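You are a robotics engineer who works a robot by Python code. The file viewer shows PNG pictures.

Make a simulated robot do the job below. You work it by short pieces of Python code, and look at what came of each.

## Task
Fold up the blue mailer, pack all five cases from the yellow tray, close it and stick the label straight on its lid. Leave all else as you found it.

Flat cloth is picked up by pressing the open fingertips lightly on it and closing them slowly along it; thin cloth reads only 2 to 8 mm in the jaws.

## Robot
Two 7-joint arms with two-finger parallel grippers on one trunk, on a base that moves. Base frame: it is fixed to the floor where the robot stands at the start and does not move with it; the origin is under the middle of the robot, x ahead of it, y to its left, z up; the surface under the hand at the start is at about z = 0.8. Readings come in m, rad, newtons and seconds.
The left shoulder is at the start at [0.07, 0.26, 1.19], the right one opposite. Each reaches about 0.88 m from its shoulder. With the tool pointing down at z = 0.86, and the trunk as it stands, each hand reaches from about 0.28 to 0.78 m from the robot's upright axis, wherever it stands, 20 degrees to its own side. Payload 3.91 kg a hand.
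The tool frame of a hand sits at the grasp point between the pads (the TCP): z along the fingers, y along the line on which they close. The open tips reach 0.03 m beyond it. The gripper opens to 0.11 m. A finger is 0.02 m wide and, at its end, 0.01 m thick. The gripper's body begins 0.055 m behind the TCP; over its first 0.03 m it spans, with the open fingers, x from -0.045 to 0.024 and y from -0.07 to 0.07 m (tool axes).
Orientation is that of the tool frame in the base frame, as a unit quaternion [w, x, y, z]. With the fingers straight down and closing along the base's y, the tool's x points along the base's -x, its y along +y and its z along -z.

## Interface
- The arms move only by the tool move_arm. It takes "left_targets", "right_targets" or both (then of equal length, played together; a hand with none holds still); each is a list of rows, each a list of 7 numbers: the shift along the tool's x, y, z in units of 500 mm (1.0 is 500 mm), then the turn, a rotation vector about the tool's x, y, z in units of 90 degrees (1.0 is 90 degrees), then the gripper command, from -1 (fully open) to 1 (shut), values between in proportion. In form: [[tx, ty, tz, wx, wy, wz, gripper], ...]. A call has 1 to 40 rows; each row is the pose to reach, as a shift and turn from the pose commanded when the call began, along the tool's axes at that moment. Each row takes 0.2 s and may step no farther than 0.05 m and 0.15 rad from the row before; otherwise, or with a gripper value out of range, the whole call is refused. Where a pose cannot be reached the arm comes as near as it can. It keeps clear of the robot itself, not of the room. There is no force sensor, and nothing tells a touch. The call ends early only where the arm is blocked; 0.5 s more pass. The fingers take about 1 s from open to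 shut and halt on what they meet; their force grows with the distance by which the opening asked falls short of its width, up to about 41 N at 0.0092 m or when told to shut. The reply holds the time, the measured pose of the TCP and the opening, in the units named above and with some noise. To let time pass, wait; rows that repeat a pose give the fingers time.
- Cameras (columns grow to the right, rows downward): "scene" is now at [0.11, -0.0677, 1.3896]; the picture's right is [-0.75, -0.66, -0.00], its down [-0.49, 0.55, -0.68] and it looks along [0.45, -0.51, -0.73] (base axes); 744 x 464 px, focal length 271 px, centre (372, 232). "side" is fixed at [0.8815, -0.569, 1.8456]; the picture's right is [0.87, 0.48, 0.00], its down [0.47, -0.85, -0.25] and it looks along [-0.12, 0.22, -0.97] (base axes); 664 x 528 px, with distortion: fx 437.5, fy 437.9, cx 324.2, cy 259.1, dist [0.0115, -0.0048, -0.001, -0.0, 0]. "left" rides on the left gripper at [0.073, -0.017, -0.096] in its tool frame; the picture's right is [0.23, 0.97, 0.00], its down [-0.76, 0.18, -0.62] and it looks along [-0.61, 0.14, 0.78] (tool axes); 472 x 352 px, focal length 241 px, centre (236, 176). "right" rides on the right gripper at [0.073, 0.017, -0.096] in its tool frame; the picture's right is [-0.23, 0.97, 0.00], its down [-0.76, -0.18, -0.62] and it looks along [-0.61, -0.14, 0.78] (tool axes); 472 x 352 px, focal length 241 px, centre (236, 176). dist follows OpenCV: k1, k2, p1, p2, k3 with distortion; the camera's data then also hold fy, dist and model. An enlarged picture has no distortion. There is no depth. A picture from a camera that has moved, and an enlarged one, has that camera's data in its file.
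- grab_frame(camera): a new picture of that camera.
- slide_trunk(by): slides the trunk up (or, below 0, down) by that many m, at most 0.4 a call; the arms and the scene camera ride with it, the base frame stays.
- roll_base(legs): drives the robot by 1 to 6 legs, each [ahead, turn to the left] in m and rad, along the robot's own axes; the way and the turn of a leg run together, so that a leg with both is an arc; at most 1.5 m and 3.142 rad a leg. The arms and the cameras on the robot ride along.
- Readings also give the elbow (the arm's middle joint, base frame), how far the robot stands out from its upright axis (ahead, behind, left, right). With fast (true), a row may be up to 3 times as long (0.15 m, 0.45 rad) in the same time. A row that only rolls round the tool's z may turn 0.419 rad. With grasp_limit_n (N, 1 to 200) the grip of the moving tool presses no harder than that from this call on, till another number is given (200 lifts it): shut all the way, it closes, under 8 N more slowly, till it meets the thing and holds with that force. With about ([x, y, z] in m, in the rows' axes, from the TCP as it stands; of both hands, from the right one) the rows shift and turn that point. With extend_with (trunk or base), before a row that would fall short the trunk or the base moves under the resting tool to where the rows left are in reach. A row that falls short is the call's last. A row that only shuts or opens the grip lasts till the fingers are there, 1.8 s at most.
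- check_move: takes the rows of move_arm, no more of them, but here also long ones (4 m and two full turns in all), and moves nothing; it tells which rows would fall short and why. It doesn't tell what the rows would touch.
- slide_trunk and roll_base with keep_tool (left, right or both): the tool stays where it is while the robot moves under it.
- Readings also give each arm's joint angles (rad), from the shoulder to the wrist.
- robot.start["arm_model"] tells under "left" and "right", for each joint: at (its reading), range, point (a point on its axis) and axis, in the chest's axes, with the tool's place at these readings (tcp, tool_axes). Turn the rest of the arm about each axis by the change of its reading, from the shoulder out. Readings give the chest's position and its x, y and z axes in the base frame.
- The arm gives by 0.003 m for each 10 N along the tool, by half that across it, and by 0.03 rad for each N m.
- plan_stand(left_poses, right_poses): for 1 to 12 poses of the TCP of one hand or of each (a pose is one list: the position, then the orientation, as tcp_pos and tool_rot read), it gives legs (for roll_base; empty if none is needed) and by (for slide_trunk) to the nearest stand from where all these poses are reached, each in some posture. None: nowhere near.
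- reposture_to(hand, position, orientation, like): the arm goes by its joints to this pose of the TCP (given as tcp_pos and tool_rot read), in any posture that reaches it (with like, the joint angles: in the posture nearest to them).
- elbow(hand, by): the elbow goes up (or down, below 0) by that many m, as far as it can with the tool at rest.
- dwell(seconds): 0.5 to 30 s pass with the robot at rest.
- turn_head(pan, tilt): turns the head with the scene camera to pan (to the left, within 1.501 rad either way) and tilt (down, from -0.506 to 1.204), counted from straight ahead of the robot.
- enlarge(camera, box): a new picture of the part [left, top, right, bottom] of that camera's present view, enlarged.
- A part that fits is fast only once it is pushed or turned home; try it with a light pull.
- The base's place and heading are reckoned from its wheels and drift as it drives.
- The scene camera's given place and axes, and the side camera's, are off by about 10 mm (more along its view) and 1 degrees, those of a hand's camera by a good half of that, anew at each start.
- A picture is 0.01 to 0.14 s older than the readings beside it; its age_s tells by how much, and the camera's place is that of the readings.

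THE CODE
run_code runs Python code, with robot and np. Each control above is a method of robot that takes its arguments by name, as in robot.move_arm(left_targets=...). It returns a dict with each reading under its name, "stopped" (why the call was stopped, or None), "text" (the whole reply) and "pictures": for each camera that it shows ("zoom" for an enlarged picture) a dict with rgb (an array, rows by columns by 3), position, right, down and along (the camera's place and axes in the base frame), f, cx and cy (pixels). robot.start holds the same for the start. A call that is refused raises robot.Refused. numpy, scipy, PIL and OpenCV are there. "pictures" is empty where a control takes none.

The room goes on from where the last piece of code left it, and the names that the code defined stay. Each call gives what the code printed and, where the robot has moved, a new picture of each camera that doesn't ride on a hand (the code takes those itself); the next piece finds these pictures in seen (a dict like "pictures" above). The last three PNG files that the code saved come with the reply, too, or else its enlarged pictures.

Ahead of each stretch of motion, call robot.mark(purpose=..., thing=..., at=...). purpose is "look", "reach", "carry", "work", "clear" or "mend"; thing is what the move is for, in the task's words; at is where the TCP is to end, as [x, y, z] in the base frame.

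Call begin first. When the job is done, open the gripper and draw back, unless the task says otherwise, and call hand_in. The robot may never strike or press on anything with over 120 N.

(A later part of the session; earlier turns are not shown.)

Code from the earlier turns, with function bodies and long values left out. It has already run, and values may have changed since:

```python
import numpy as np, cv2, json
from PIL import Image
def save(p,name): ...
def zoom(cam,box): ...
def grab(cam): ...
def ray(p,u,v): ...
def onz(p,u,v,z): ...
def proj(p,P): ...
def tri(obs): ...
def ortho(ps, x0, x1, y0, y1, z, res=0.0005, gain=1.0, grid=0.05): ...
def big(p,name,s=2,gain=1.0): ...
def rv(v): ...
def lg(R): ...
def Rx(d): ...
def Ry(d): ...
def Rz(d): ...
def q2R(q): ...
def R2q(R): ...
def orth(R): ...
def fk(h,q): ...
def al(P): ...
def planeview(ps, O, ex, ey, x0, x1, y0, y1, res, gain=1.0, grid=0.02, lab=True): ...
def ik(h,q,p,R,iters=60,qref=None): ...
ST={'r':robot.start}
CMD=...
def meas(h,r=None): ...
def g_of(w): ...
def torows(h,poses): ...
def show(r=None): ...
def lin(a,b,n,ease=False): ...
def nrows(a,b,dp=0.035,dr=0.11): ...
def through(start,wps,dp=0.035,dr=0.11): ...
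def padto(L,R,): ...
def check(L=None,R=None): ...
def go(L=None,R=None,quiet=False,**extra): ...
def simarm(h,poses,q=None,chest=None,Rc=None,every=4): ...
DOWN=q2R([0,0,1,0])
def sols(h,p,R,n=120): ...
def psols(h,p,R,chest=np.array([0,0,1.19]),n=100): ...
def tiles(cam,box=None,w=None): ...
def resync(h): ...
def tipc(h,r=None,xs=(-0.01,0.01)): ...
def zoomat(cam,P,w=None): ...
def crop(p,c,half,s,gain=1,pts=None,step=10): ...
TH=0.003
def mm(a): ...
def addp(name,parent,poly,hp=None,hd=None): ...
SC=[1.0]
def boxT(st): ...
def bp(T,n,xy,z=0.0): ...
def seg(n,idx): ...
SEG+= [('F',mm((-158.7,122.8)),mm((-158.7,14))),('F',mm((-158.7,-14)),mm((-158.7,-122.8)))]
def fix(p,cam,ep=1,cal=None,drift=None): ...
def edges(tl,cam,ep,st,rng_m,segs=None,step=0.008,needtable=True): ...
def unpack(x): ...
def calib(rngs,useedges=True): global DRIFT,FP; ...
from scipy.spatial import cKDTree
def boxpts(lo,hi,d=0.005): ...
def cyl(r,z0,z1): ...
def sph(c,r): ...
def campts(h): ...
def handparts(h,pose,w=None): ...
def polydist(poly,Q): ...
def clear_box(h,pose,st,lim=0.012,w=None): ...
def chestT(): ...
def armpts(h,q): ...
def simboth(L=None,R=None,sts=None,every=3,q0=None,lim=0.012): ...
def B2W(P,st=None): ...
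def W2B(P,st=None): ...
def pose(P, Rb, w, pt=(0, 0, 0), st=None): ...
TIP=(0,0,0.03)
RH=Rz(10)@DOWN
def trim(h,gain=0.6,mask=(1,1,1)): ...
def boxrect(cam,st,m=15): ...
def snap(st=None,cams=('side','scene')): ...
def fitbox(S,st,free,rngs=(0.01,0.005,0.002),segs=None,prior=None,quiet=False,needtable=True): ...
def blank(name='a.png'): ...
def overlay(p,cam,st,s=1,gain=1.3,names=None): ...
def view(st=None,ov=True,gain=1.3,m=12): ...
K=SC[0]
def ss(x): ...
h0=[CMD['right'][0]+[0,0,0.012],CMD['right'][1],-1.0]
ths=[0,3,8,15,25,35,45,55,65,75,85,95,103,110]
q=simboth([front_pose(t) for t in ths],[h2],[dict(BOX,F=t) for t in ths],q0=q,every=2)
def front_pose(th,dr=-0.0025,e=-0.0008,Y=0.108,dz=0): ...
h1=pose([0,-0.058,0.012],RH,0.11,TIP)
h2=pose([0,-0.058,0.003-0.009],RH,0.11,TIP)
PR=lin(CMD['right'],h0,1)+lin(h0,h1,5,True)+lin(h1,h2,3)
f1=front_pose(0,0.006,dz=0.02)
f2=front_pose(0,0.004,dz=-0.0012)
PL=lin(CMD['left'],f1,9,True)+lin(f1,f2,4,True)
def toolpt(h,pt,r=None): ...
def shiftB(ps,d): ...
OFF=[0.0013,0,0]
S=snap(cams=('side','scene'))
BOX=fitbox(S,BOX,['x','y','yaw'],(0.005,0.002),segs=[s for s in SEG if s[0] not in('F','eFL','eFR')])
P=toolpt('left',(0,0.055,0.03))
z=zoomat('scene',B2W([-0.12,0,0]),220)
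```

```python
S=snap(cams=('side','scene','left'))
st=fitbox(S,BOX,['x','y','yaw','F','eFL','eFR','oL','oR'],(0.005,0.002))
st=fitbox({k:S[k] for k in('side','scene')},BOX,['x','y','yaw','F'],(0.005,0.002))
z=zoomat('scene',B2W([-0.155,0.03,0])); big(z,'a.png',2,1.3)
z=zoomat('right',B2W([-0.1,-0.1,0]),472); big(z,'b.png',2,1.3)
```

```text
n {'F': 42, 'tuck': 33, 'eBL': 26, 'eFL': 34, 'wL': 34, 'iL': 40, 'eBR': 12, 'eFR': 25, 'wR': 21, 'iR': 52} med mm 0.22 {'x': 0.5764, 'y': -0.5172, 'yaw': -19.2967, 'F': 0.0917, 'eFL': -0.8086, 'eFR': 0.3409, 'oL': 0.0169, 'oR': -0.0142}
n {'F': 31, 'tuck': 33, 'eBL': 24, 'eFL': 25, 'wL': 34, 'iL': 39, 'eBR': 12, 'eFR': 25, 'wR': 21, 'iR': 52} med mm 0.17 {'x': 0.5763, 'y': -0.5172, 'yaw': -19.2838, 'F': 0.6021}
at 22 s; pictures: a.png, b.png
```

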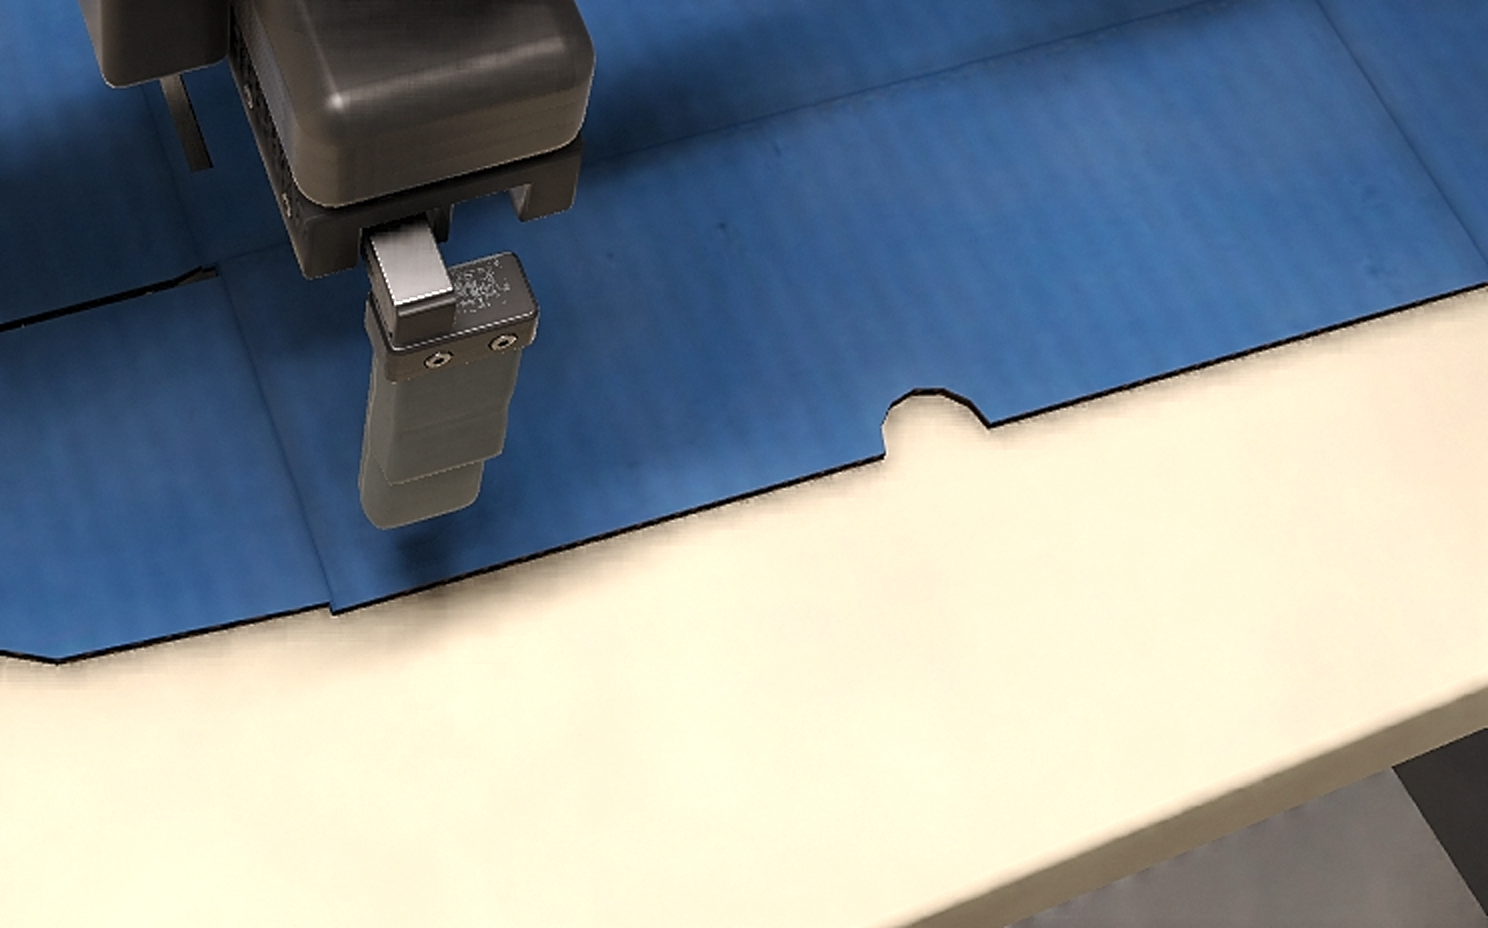

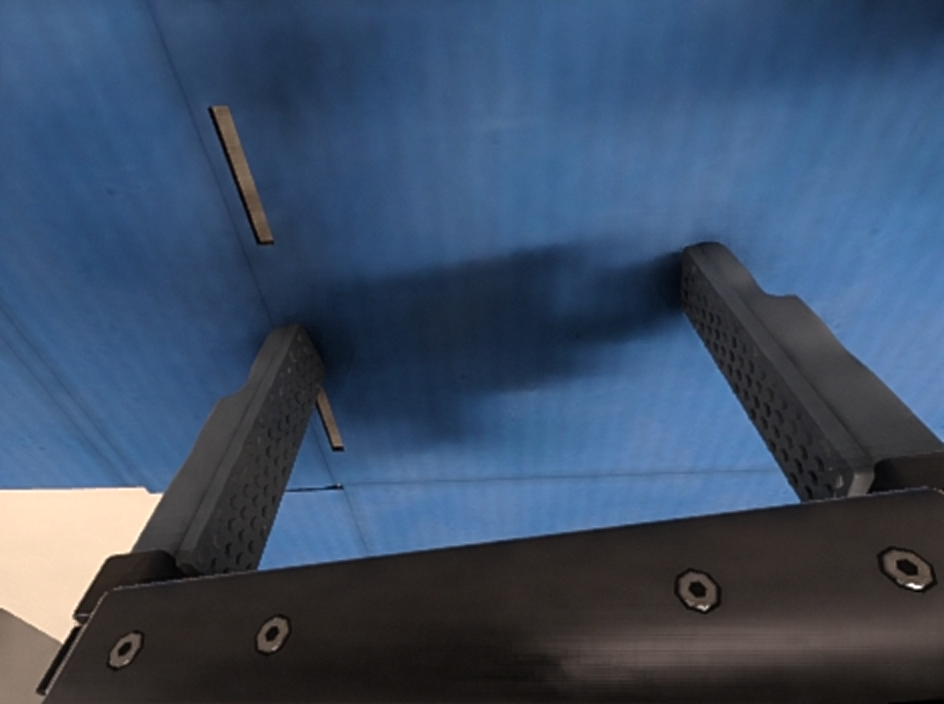

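```python
BOX=dict(BOX,x=st['x'],y=st['y'],yaw=st['yaw'])
trim('right',0.7,(1,1,0)); CMD['left'][0]=CMD['left'][0]+np.array([-0.0006,-0.0009,0])
def front_pose(th,dr=-0.0025,e=-0.0008,Y=0.045,dz=0):
    a=np.radians(th); r=0.0774*K+dr
    P=np.array([-0.0813*K-r*np.cos(a)+e*np.sin(a)+0.0006,Y,TH/2+r*np.sin(a)+e*np.cos(a)+dz])
    return pose(P,Ry(-3)@Rz(90)@DOWN,0.11,(0,0.055,0.03))
h0=pose([0.004,-0.056,0.008],RH,0.11,TIP); h1=pose([0.055,-0.025,0.008],RH,0.11,TIP); h2=pose([0.055,-0.025,0.003-0.011],RH,0.11,TIP)
PR=lin(CMD['right'],h0,1)+lin(h0,h1,3,True)+lin(h1,h2,2)
f1=front_pose(0,0.006,dz=0.012); f2=front_pose(0,0.003,dz=-0.0012)
PL=lin(CMD['left'],f1,6,True)+lin(f1,f2,2)+[front_pose(0,-0.001,dz=-0.001),front_pose(0,-0.0045,dz=-0.001)]
q=simboth(PL,PR,[BOX])
ths=[0,8,15,25,35,45,55]
q=simboth([front_pose(t) for t in ths],[h2],[dict(BOX,F=t) for t in ths],q0=q,every=2)
r=robot.check_move(left_targets=torows('left',padto(PL+[front_pose(t) for t in ths],PR)[0]),right_targets=torows('right',padto(PL+[front_pose(t) for t in ths],PR)[1])); print(r['text']); blank()
```

```text
0  hh 0.025  l q[ 1.8 -0.2 -2.1  1.6 -1.   0.1 -1.1] lmin -0.35 {} r q[ 1.6  0.2 -2.1  1.2 -1.1  0.2  2.2] lmin -0.58 {'f+:base': 5.0, 'f+:table': 8.0, 'f-:base': 5.0, 'f-:oR': 6.2, 'f-:table': 8.0}
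3  hh 0.013  l q[ 1.7 -0.3 -2.1  1.5 -1.   0.2 -1.1] lmin -0.39 {} r q[ 1.6 -0.1 -2.2  0.8 -1.1  0.4  2.1] lmin -0.50 {'f+:base': 5.0, 'f+:table': 8.0, 'f-:base': 5.0, 'f-:B': 7.3, 'f-:table': 8.0}
6  hh 0.001  l q[ 1.7 -0.3 -2.2  1.4 -1.   0.2 -1.1] lmin -0.41 {'f+:F': 5.0, 'f+:table': 5.6, 'f-:base': 8.9, 'f-:table': 11.9} r q[ 1.6 -0.1 -2.2  0.8 -1.1  0.4  2.1] lmin -0.49 {'f+:base': -1.0, 'f+:table': -8.0, 'f-:base': -1.0, 'f-:B': 5.3, 'f-:table': -8.0}
9  hh 0.004  l q[ 1.7 -0.3 -2.2  1.4 -1.   0.2 -1.1] lmin -0.41 {'f+:F': -0.9, 'f+:table': -0.8, 'f-:base': 2.5, 'f-:table': 5.5} r q[ 1.6 -0.1 -2.2  0.8 -1.1  0.4  2.1] lmin -0.49 {'f+:base': -1.0, 'f+:table': -8.0, 'f-:base': -1.0, 'f-:B': 5.3, 'f-:table': -8.0}
0  hh 0.003  l q[ 1.7 -0.3 -2.2  1.4 -1.   0.2 -1.1] lmin -0.41 {'f+:F': -0.7, 'f+:table': 0.2, 'f-:base': 3.5, 'f-:table': 6.5} r q[ 1.6 -0.1 -2.2  0.8 -1.1  0.4  2.1] lmin -0.49 {'f+:base': -1.0, 'f+:table': -8.0, 'f-:base': -1.0, 'f-:B': 5.3, 'f-:table': -8.0}
2  hh 0.002  l q[ 1.7 -0.3 -2.1  1.4 -1.   0.2 -1.1] lmin -0.41 {'f+:F': -0.9} r q[ 1.6 -0.1 -2.2  0.8 -1.1  0.4  2.1] lmin -0.49 {'f+:base': -1.0, 'f+:table': -8.0, 'f-:base': -1.0, 'f-:B': 5.3, 'f-:table': -8.0}
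4  hh 0.002  l q[ 1.8 -0.3 -2.1  1.4 -1.   0.3 -1.2] lmin -0.41 {'f+:F': -1.0} r q[ 1.6 -0.1 -2.2  0.8 -1.1  0.4  2.1] lmin -0.49 {'f+:base': -1.0, 'f+:table': -8.0, 'f-:base': -1.0, 'f-:B': 5.3, 'f-:table': -8.0}
6  hh 0.002  l q[ 1.8 -0.3 -2.1  1.4 -1.   0.3 -1.2] lmin -0.41 {'f+:F': -1.2} r q[ 1.6 -0.1 -2.2  0.8 -1.1  0.4  2.1] lmin -0.49 {'f+:base': -1.0, 'f+:table': -8.0, 'f-:base': -1.0, 'f-:B': 5.3, 'f-:table': -8.0}
every row is in reach
at 22 s; pictures: scene, side, a.png
```

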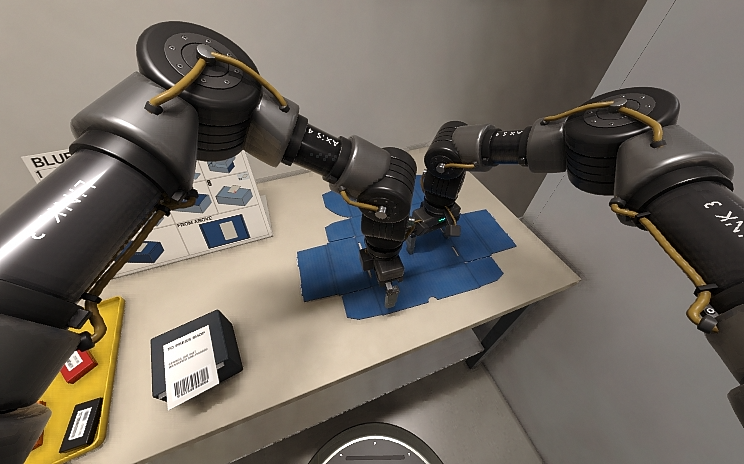

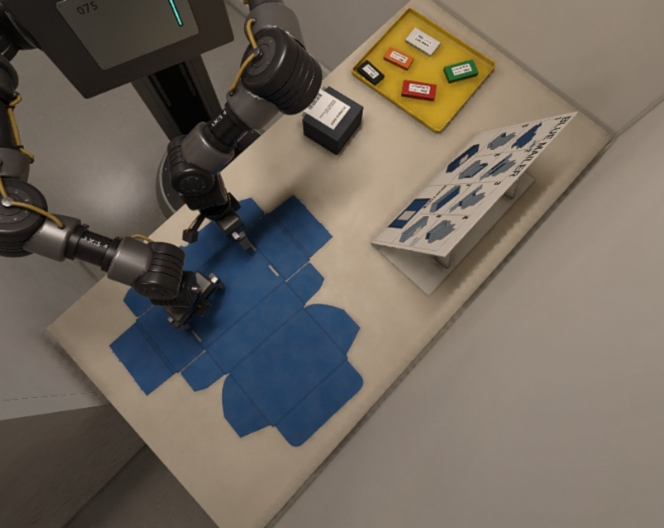

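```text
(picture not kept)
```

```python
def hh(pl,pr,ql=None,qr=None,full=False):
    c,Rc=chestT(); A={}
    for h,ps,q in(('left',pl,ql),('right',pr,qr)):
        q,e=ik(h,np.array(ST['r'][h+'_joint angles']) if q is None else q,Rc.T@(ps[0]-c),Rc.T@ps[1]); A[h]=handparts(h,ps); A[h]['arm']=armpts(h,q)[0]
        if e>1e-3: return (-1,'IK '+h)
    d=sorted((round(cKDTree(a).query(b)[0].min(),3),ka,kb) for ka,a in A['left'].items() for kb,b in A['right'].items())
    return d[:3] if full else d[0]
for yaw in(10,25,40):
  for Xl,Yl in((0.03,0.035),(0.045,0.035),(0.045,0.055)):
    for Yp in(0.055,0.075):
        hp=pose([Xl,Yl,0.003],Rz(yaw)@DOWN,0.11,(0,0.06,0.03))
        print(yaw,Xl,Yl,Yp,[hh(front_pose(t,Y=Yp),hp) for t in(0,25,50)])
```

```text
10 0.03 0.035 0.055 [(np.float64(0.003), 'cam', 'cam'), (np.float64(0.001), 'cam', 'cam'), (np.float64(0.005), 'body', 'arm')]
10 0.03 0.035 0.075 [(np.float64(0.003), 'cam', 'cam'), (np.float64(0.001), 'cam', 'cam'), (np.float64(0.014), 'cam', 'cam')]
10 0.045 0.035 0.055 [(np.float64(0.006), 'arm', 'arm'), (np.float64(0.003), 'arm', 'arm'), (np.float64(0.003), 'arm', 'arm')]
10 0.045 0.035 0.075 [(np.float64(0.016), 'cam', 'cam'), (np.float64(0.01), 'cam', 'cam'), (np.float64(0.014), 'arm', 'arm')]
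10 0.045 0.055 0.055 [(np.float64(0.001), 'arm', 'arm'), (np.float64(0.002), 'arm', 'arm'), (np.float64(0.001), 'body', 'arm')]
10 0.045 0.055 0.075 [(np.float64(0.007), 'arm', 'arm'), (np.float64(0.004), 'arm', 'arm'), (np.float64(0.002), 'arm', 'arm')]
25 0.03 0.035 0.055 [(np.float64(0.004), 'arm', 'arm'), (np.float64(0.001), 'arm', 'arm'), (np.float64(0.001), 'arm', 'arm')]
25 0.03 0.035 0.075 [(np.float64(0.015), 'cam', 'cam'), (np.float64(0.008), 'cam', 'cam'), (np.float64(0.011), 'arm', 'arm')]
25 0.045 0.035 0.055 [(np.float64(0.002), 'arm', 'arm'), (np.float64(0.002), 'arm', 'arm'), (np.float64(0.002), 'arm', 'arm')]
25 0.045 0.035 0.075 [(np.float64(0.004), 'arm', 'arm'), (np.float64(0.002), 'arm', 'arm'), (np.float64(0.003), 'arm', 'arm')]
25 0.045 0.055 0.055 [(np.float64(0.003), 'arm', 'arm'), (np.float64(0.002), 'arm', 'arm'), (np.float64(0.002), 'arm', 'arm')]
25 0.045 0.055 0.075 [(np.float64(0.002), 'arm', 'arm'), (np.float64(0.001), 'arm', 'arm'), (np.float64(0.001), 'arm', 'arm')]
40 0.03 0.035 0.055 [(np.float64(0.001), 'arm', 'arm'), (np.float64(0.002), 'arm', 'arm'), (np.float64(0.001), 'arm', 'arm')]
40 0.03 0.035 0.075 [(np.float64(0.004), 'arm', 'arm'), (np.float64(0.001), 'arm', 'arm'), (np.float64(0.002), 'arm', 'arm')]
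40 0.045 0.035 0.055 [(np.float64(0.002), 'arm', 'arm'), (np.float64(0.002), 'arm', 'arm'), (np.float64(0.001), 'arm', 'arm')]
40 0.045 0.035 0.075 [(np.float64(0.001), 'arm', 'arm'), (np.float64(0.002), 'arm', 'arm'), (np.float64(0.001), 'body', 'arm')]
40 0.045 0.055 0.055 [(np.float64(0.002), 'arm', 'arm'), (np.float64(0.001), 'arm', 'arm'), (np.float64(0.002), 'arm', 'arm')]
40 0.045 0.055 0.075 [(np.float64(0.002), 'arm', 'arm'), (np.float64(0.002), 'arm', 'arm'), (np.float64(0.001), 'arm', 'arm')]
at 22 s; pictures: none, as the robot has not moved
```

```python
def earL_pose(th,X=-0.104,dr=-0.003,e=-0.0008,dz=0,al_=3,w=0.11):
    a=np.radians(th); r=0.077*K+dr
    P=np.array([X,0.1222*K+r*np.cos(a)-e*np.sin(a),TH/2+r*np.sin(a)+e*np.cos(a)+dz])
    return pose(P,Rx(-al_)@DOWN,w,(0,w/2,0.03))
f1=earL_pose(0,dr=0.007,dz=0.015); f2=earL_pose(0,dr=0.003,dz=-0.0012)
PL=lin(CMD['left'],f1,13,True)+lin(f1,f2,2)
q=simboth(PL,None,[BOX])
ths=[0,8,15,25,35,45,55,70,90]
q=simboth([earL_pose(t) for t in ths],None,[dict(BOX,eFL=t) for t in ths],q0=q,every=2)
check(PL+[earL_pose(t) for t in ths]); blank()
```

```text
0  hh 0.036  l q[ 1.8 -0.1 -2.1  1.7 -1.   0.1 -1.1] lmin -0.35 {}
3  hh 0.050  l q[ 1.8 -0.1 -2.2  1.7 -0.9  0.1 -1.5] lmin -0.34 {}
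6  hh 0.075  l q[ 1.8 -0.1 -2.3  1.8 -0.8  0.1 -1.9] lmin -0.30 {}
9  hh 0.087  l q[ 1.9 -0.1 -2.3  1.8 -0.7  0.1 -2.3] lmin -0.27 {}
12  hh 0.099  l q[ 1.9 -0.1 -2.4  1.8 -0.7  0.1 -2.6] lmin -0.27 {}
14  hh 0.093  l q[ 1.8 -0.1 -2.4  1.8 -0.7  0.1 -2.6] lmin -0.27 {'f+:eFL': 3.0, 'f+:oL': 11.2, 'f+:table': -1.0, 'f-:F': 2.3, 'f-:table': 5.3}
0  hh 0.088  l q[ 1.8 -0.1 -2.4  1.8 -0.7  0.1 -2.6] lmin -0.27 {'f+:eFL': -0.7, 'f+:oL': 11.2, 'f+:table': 0.2, 'f-:F': 3.5, 'f-:table': 6.5}
2  hh 0.088  l q[ 1.9 -0.1 -2.3  1.8 -0.7  0.1 -2.6] lmin -0.28 {'f+:eFL': -0.7}
4  hh 0.086  l q[ 1.9 -0.1 -2.3  1.8 -0.7  0.2 -2.6] lmin -0.29 {'f+:eFL': -0.7}
6  hh 0.074  l q[ 2.  -0.2 -2.3  1.8 -0.7  0.2 -2.5] lmin -0.31 {'f+:eFL': -1.0}
8  hh 0.037  l q[ 2.  -0.2 -2.3  1.6 -0.7  0.3 -2.5] lmin -0.35 {'f+:eFL': -0.7}
every row is in reach
at 22 s; pictures: scene, side, a.png
```

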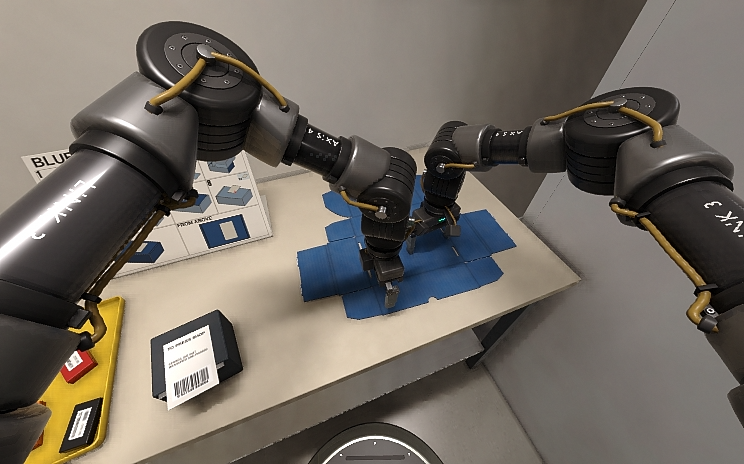

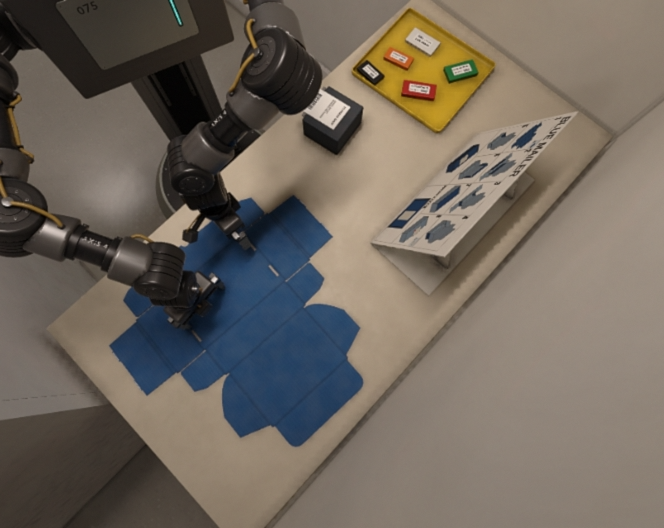

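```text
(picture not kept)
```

```python
robot.mark(purpose='reach',thing='left front ear of the blue mailer',at=list(map(float,f2[0])))
go(PL)
S=snap(cams=('side','scene')); BOX=fitbox(S,BOX,['x','y','yaw'],(0.004,0.002))
P=toolpt('left',(0,0.055,0.03)); print('pad edge',W2B(P)*1e3)
z=zoomat('left',P,130); Image.fromarray(overlay(z,'left',BOX,3,1.2)).save('a.png')
z=zoomat('scene',P); big(z,'b.png',2,1.5)
```

```text
Traceback (most recent call last):
  File "code30", line 3, in <module>
    go(PL)
    ~~^^^^
  File "code9", line 61, in go
    r=robot.move_arm(**kw); ST['r']=r
Refused: row 7 steps farther than a row can; nothing moved
at 22 s; pictures: scene, side
```

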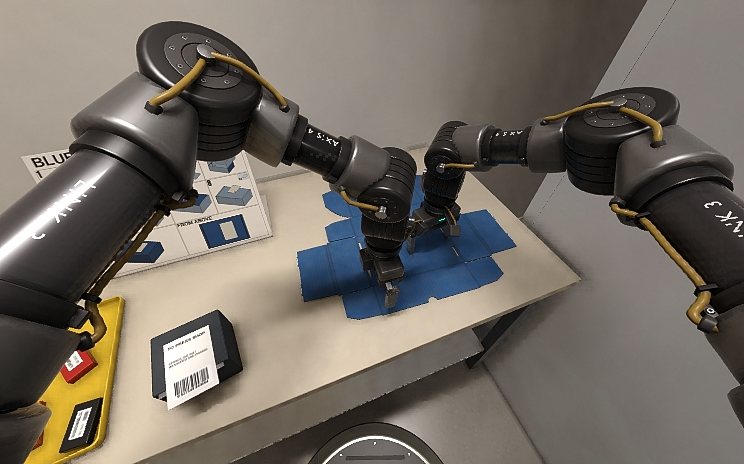

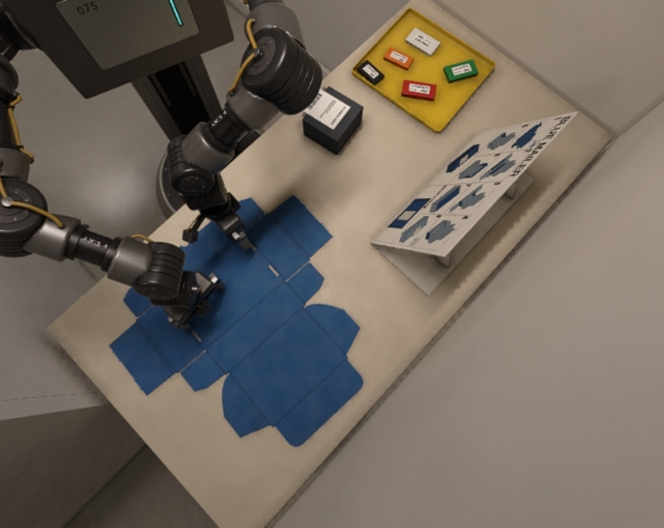

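```python
def seg_(a,b,nmin=1,dp=0.034,dr=0.112): return lin(a,b,max(nmin,nrows(a,b,dp,dr)),True)
PL=seg_(CMD['left'],f1)+lin(f1,f2,2)
go(PL)
S=snap(cams=('side','scene')); BOX=fitbox(S,BOX,['x','y','yaw'],(0.004,0.002))
P=toolpt('left',(0,0.055,0.03)); print('pad edge',W2B(P)*1e3)
z=zoomat('left',P,130); Image.fromarray(overlay(z,'left',BOX,3,1.2)).save('a.png')
z=zoomat('scene',P); big(z,'b.png',2,1.5)
```

```text
t 25.8 stopped None chest [0.1461, -0.1005, 1.193] out [0.657, 0.284, 0.324, 0.382]
left p [ 0.5291 -0.3417  0.8333] err mm [1.7 0.3 0.7] rot [-0.1 -0.3  0.2] w 0.1102 q [ 1.8  -0.08 -2.31  1.8  -0.75  0.05 -2.62] elbow(a,l,z) [ 0.652 -0.023] 1.2609
right p [ 0.5575 -0.5738  0.833 ] err mm [ 0.2 -0.5  8.7] rot [-0.1 -0.3 -0.1] w 0.1099 q [ 1.61  0.18 -2.09  1.21 -1.1   0.21  2.19] elbow(a,l,z) [ 0.482 -0.501] 1.1958
n {'F': 36, 'tuck': 54, 'eBL': 16, 'wL': 19, 'iL': 44, 'eBR': 12, 'eFR': 25, 'wR': 25, 'iR': 52, 'eFL': 12} med mm 0.19 {'x': 0.5764, 'y': -0.5172, 'yaw': -19.2838}
pad edge [-102.5923  203.432     0.2026]
at 26 s; pictures: scene, side, a.png, b.png
```

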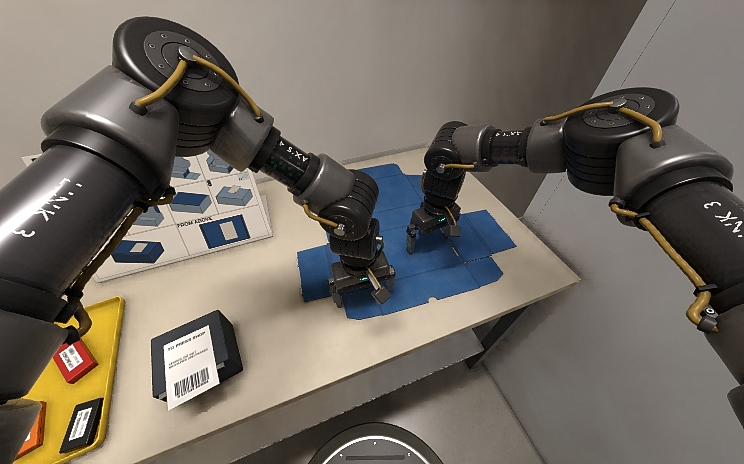

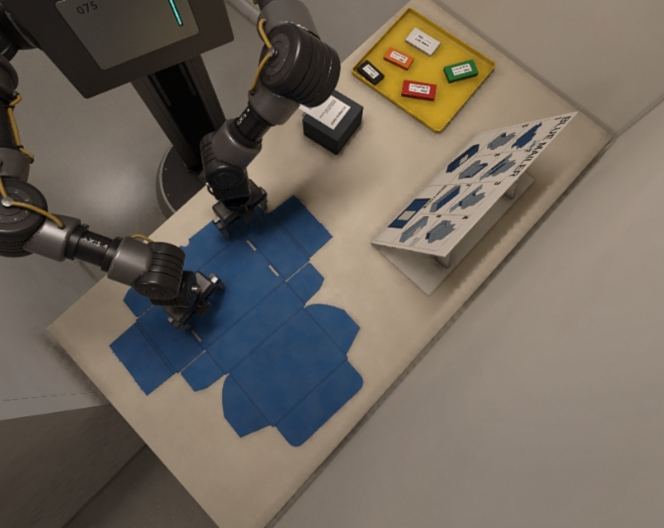

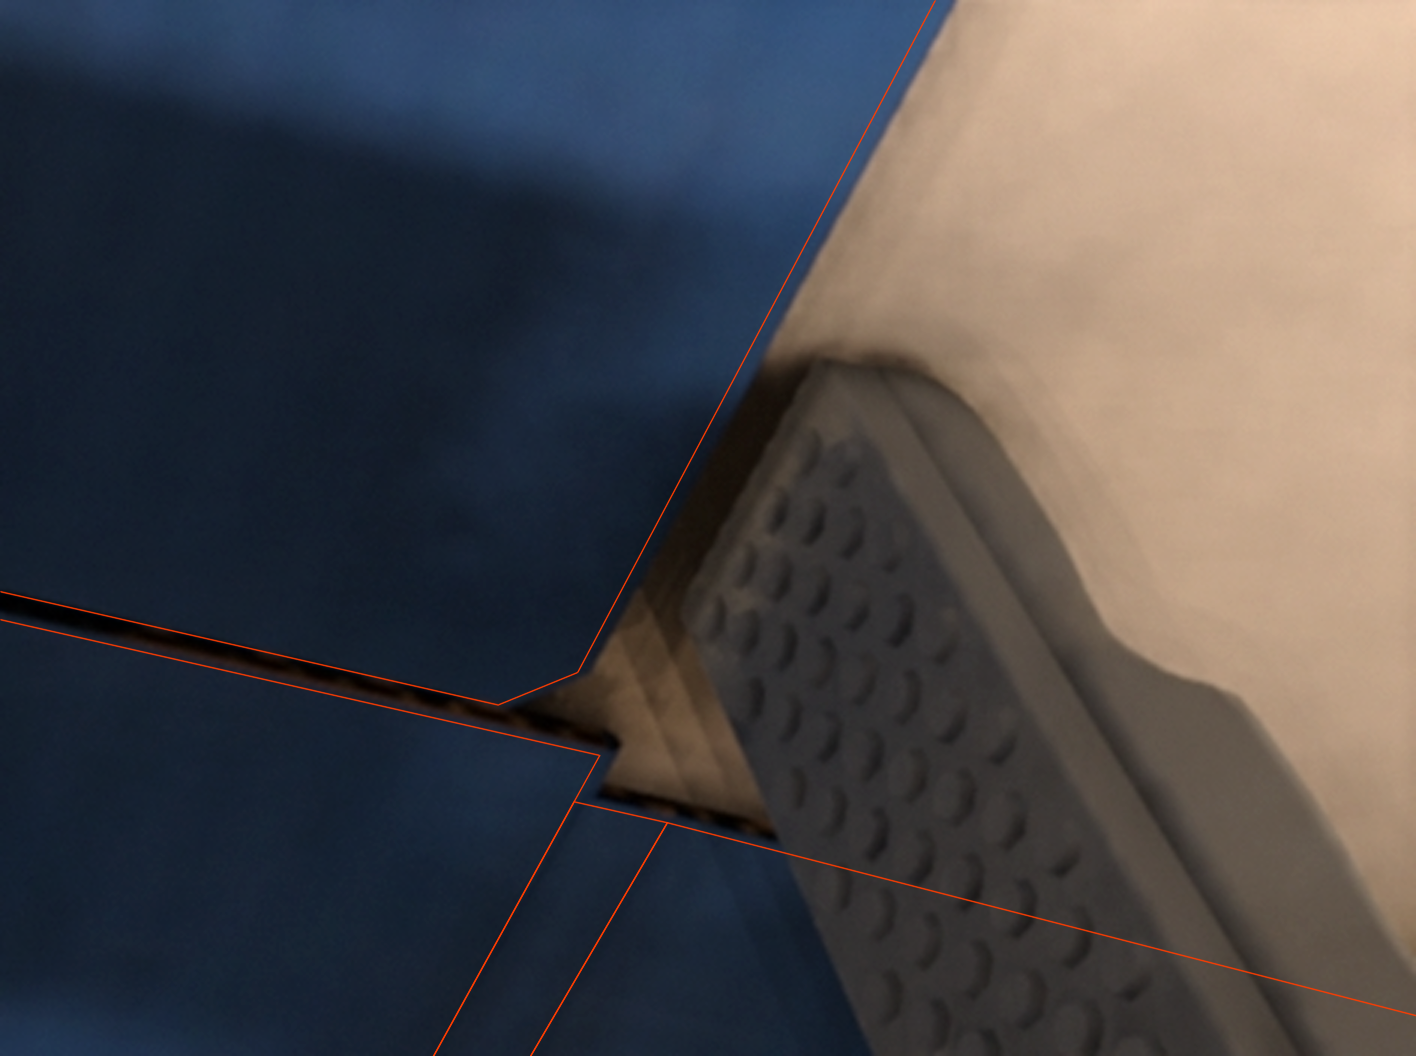

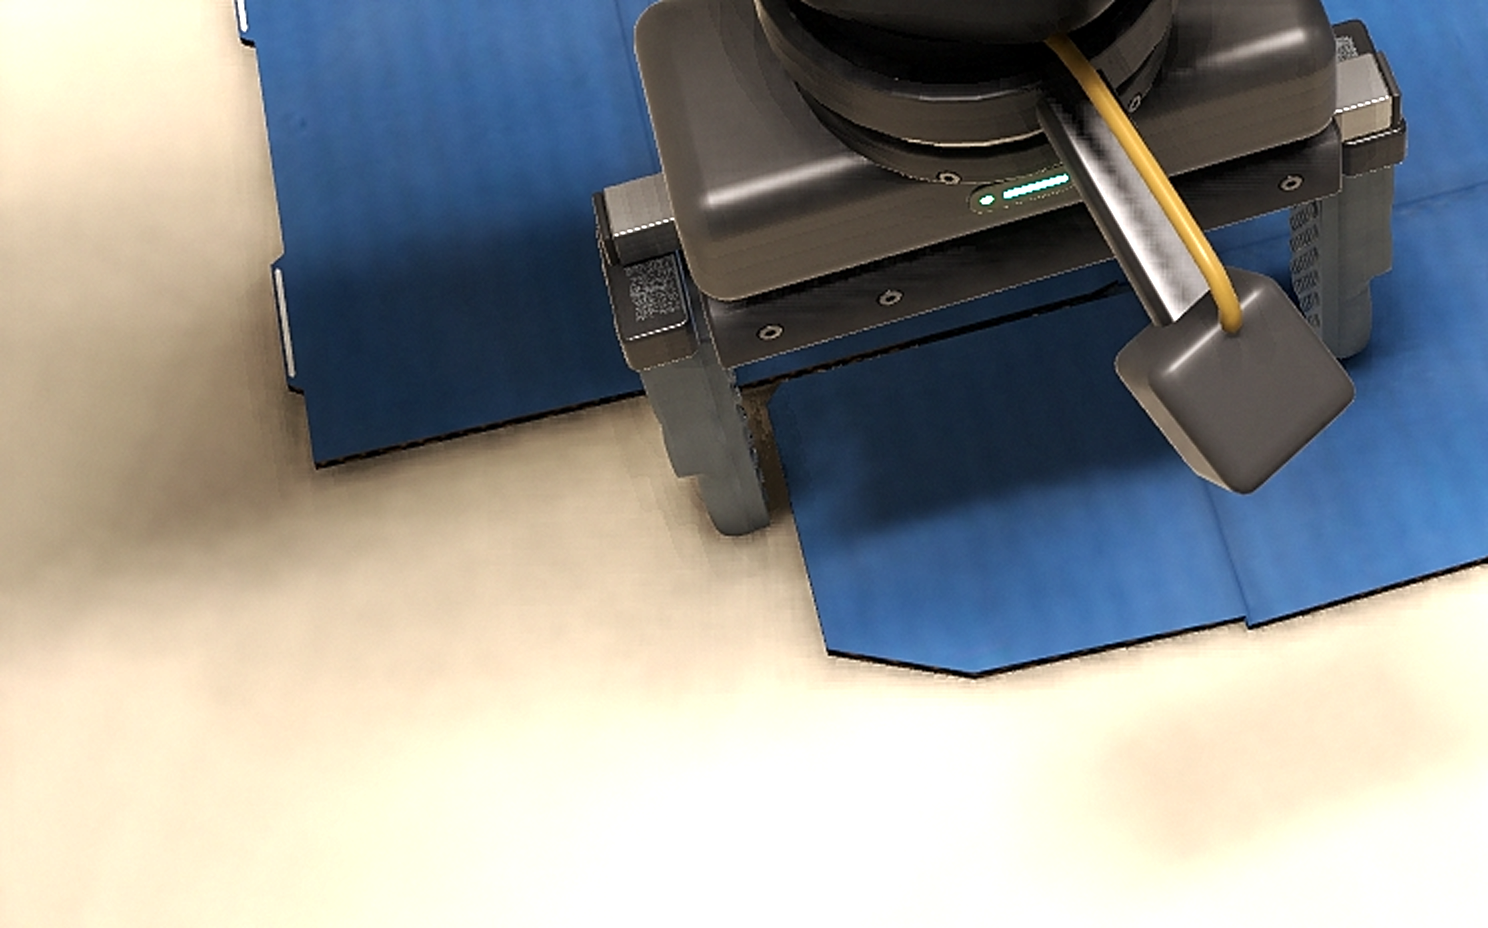

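```python
P=[earL_pose(0,dr=-0.0008,dz=-0.001),earL_pose(0,dr=-0.0035,dz=-0.0008),earL_pose(0.7,dr=-0.004)]+[earL_pose(t,dr=-0.0042) for t in(3,7,12)]
robot.mark(purpose='work',thing='left front ear of the blue mailer',at=list(map(float,P[-1][0])))
go(P)
S=snap(cams=('side','scene')); st=fitbox(S,BOX,['x','y','yaw'],(0.005,0.002),segs=[s for s in SEG if s[0] not in('F','eFL','eFR')])
print('shift at ear',(W2B(B2W([-0.104,0.2,0],st))-[-0.104,0.2,0])*1e3)
P=toolpt('left',(0,0.055,0.03)); print('pad edge',W2B(P)*1e3)
z=zoomat('left',P,130); big(z,'a.png',2,1.3)
z=zoomat('scene',P); big(z,'b.png',2,1.5)
```

```text
t 27.4 stopped None chest [0.1448, -0.1005, 1.1928] out [0.657, 0.284, 0.324, 0.382]
left p [ 0.5268 -0.347   0.8488] err mm [ 2.2  3.2 -0.2] rot [ 0.4 -0.5  0.1] w 0.1102 q [ 1.83 -0.09 -2.28  1.79 -0.77  0.09 -2.6 ] elbow(a,l,z) [ 0.649 -0.025] 1.2703
right p [ 0.5574 -0.5738  0.833 ] err mm [ 0.1 -0.5  8.7] rot [-0.1 -0.3 -0.1] w 0.1099 q [ 1.61  0.18 -2.09  1.21 -1.1   0.21  2.19] elbow(a,l,z) [ 0.482 -0.501] 1.1926
n {'tuck': 46, 'eBL': 20, 'wL': 19, 'iL': 38, 'eBR': 12, 'wR': 25, 'iR': 52} med mm 0.16 {'x': 0.5761, 'y': -0.5172, 'yaw': -19.221}
shift at ear [-0.4346 -0.1703  0.    ]
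pad edge [-102.8876  197.938    16.143 ]
at 27 s; pictures: scene, side, a.png, b.png
```

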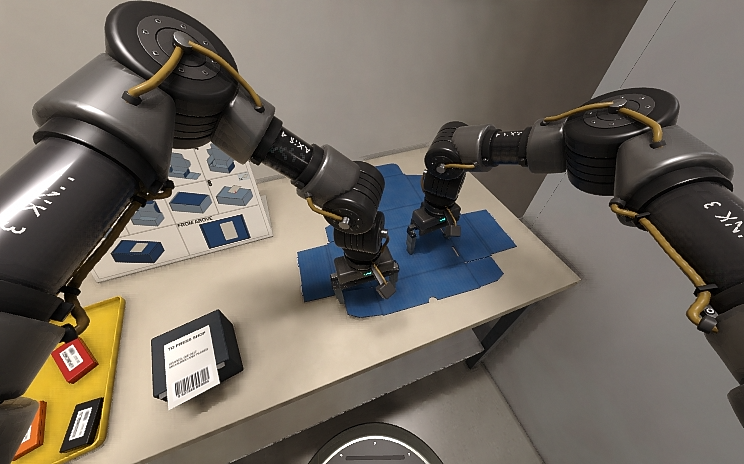

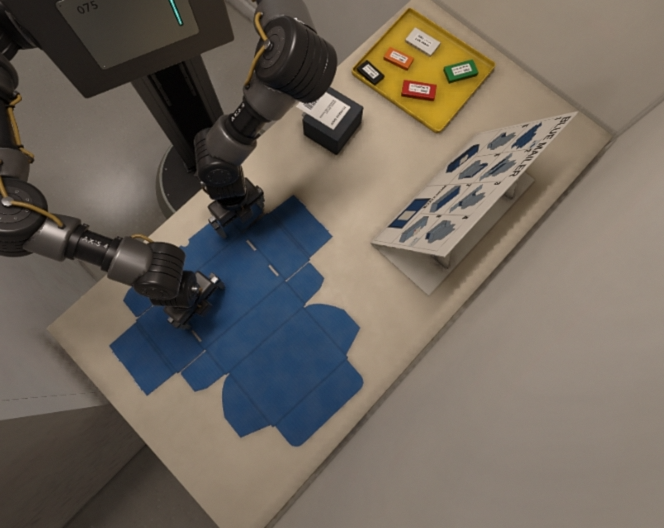

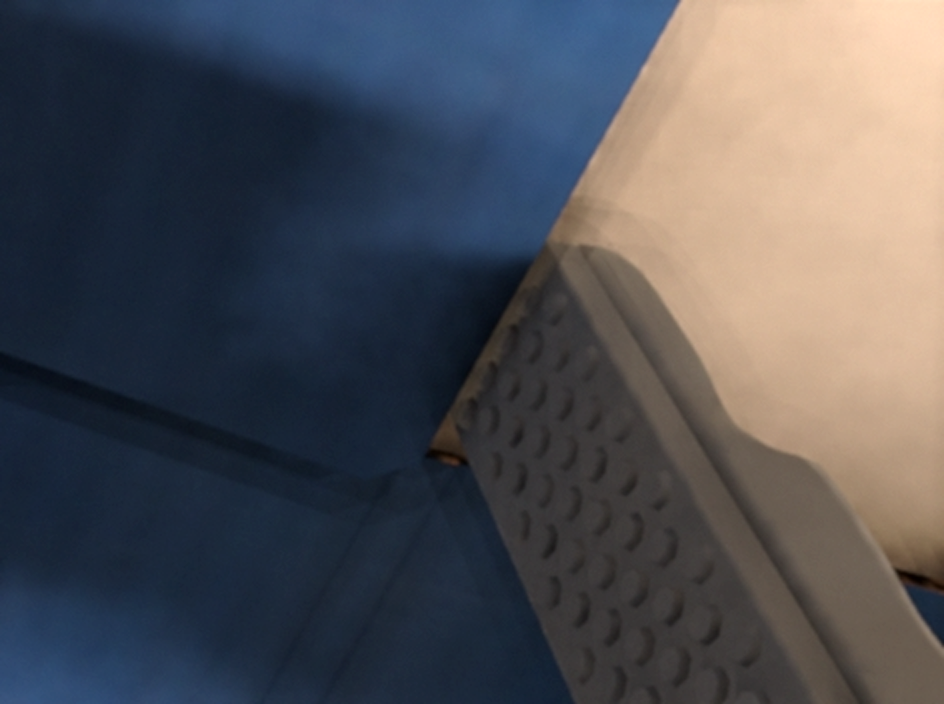

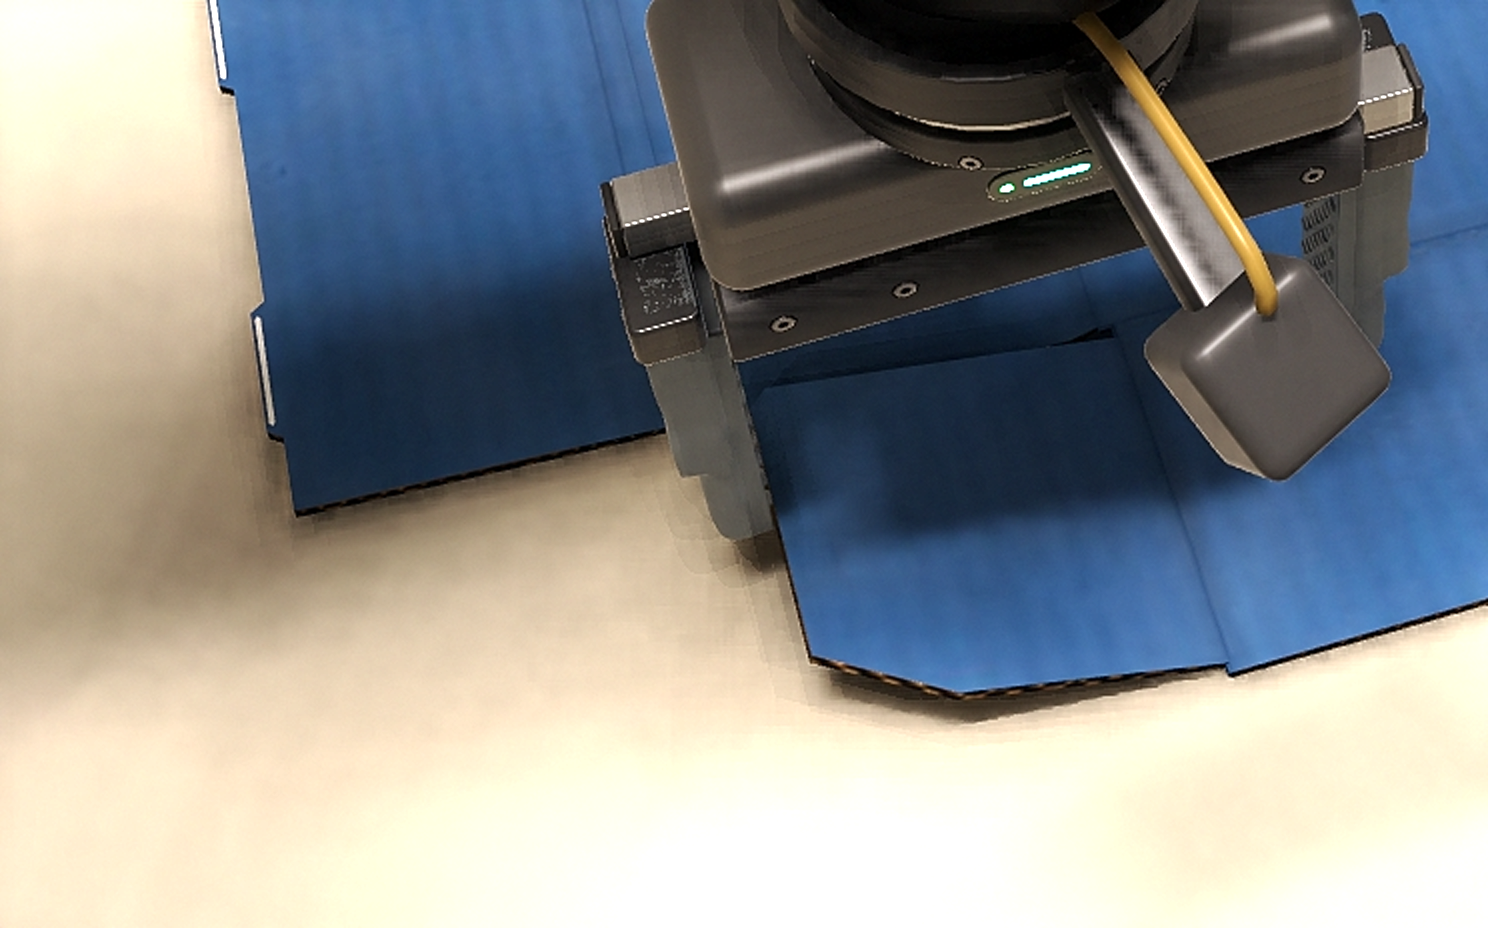

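```python
P=[earL_pose(t,dr=-0.0042+0.0012*t/70,al_=3+7*ss((t-15)/55)) for t in(18,26,35,44,53,62,70)]
P+=[earL_pose(70,dr=0.006,al_=10)]
robot.mark(purpose='work',thing='left front ear of the blue mailer',at=list(map(float,P[-1][0])))
go(P)
def hingeview(cam,P,w,name,st=None,gain=1.4,names=None):
    z=zoomat(cam,P,w); s=2 if cam in('side','scene') else 3
    Image.fromarray(overlay(z,cam,st or BOX,s,gain,names)).save(name); return fix(z,cam),s
V={}
V['a']=hingeview('side',B2W([-0.11,0.15,0.03]),140,'a.png',dict(BOX,eFL=50))
V['b']=hingeview('scene',B2W([-0.11,0.15,0.03]),150,'b.png',dict(BOX,eFL=50))
V['c']=hingeview('left',B2W([-0.11,0.15,0.03]),400,'c.png',dict(BOX,eFL=50))
```

```text
t 29.4 stopped None chest [0.1446, -0.101, 1.1928] out [0.657, 0.284, 0.326, 0.382]
left p [ 0.5136 -0.386   0.9189] err mm [ 1.5 -0.   0.2] rot [0.2 0.  0.1] w 0.1102 q [ 1.94 -0.05 -2.16  1.82 -0.75  0.13 -2.58] elbow(a,l,z) [ 0.644 -0.012] 1.3132
right p [ 0.5574 -0.5738  0.833 ] err mm [ 0.1 -0.5  8.7] rot [-0.1 -0.3 -0.1] w 0.1099 q [ 1.61  0.18 -2.09  1.21 -1.1   0.21  2.19] elbow(a,l,z) [ 0.482 -0.501] 1.1926
at 29 s; pictures: scene, side, a.png, b.png, c.png
```

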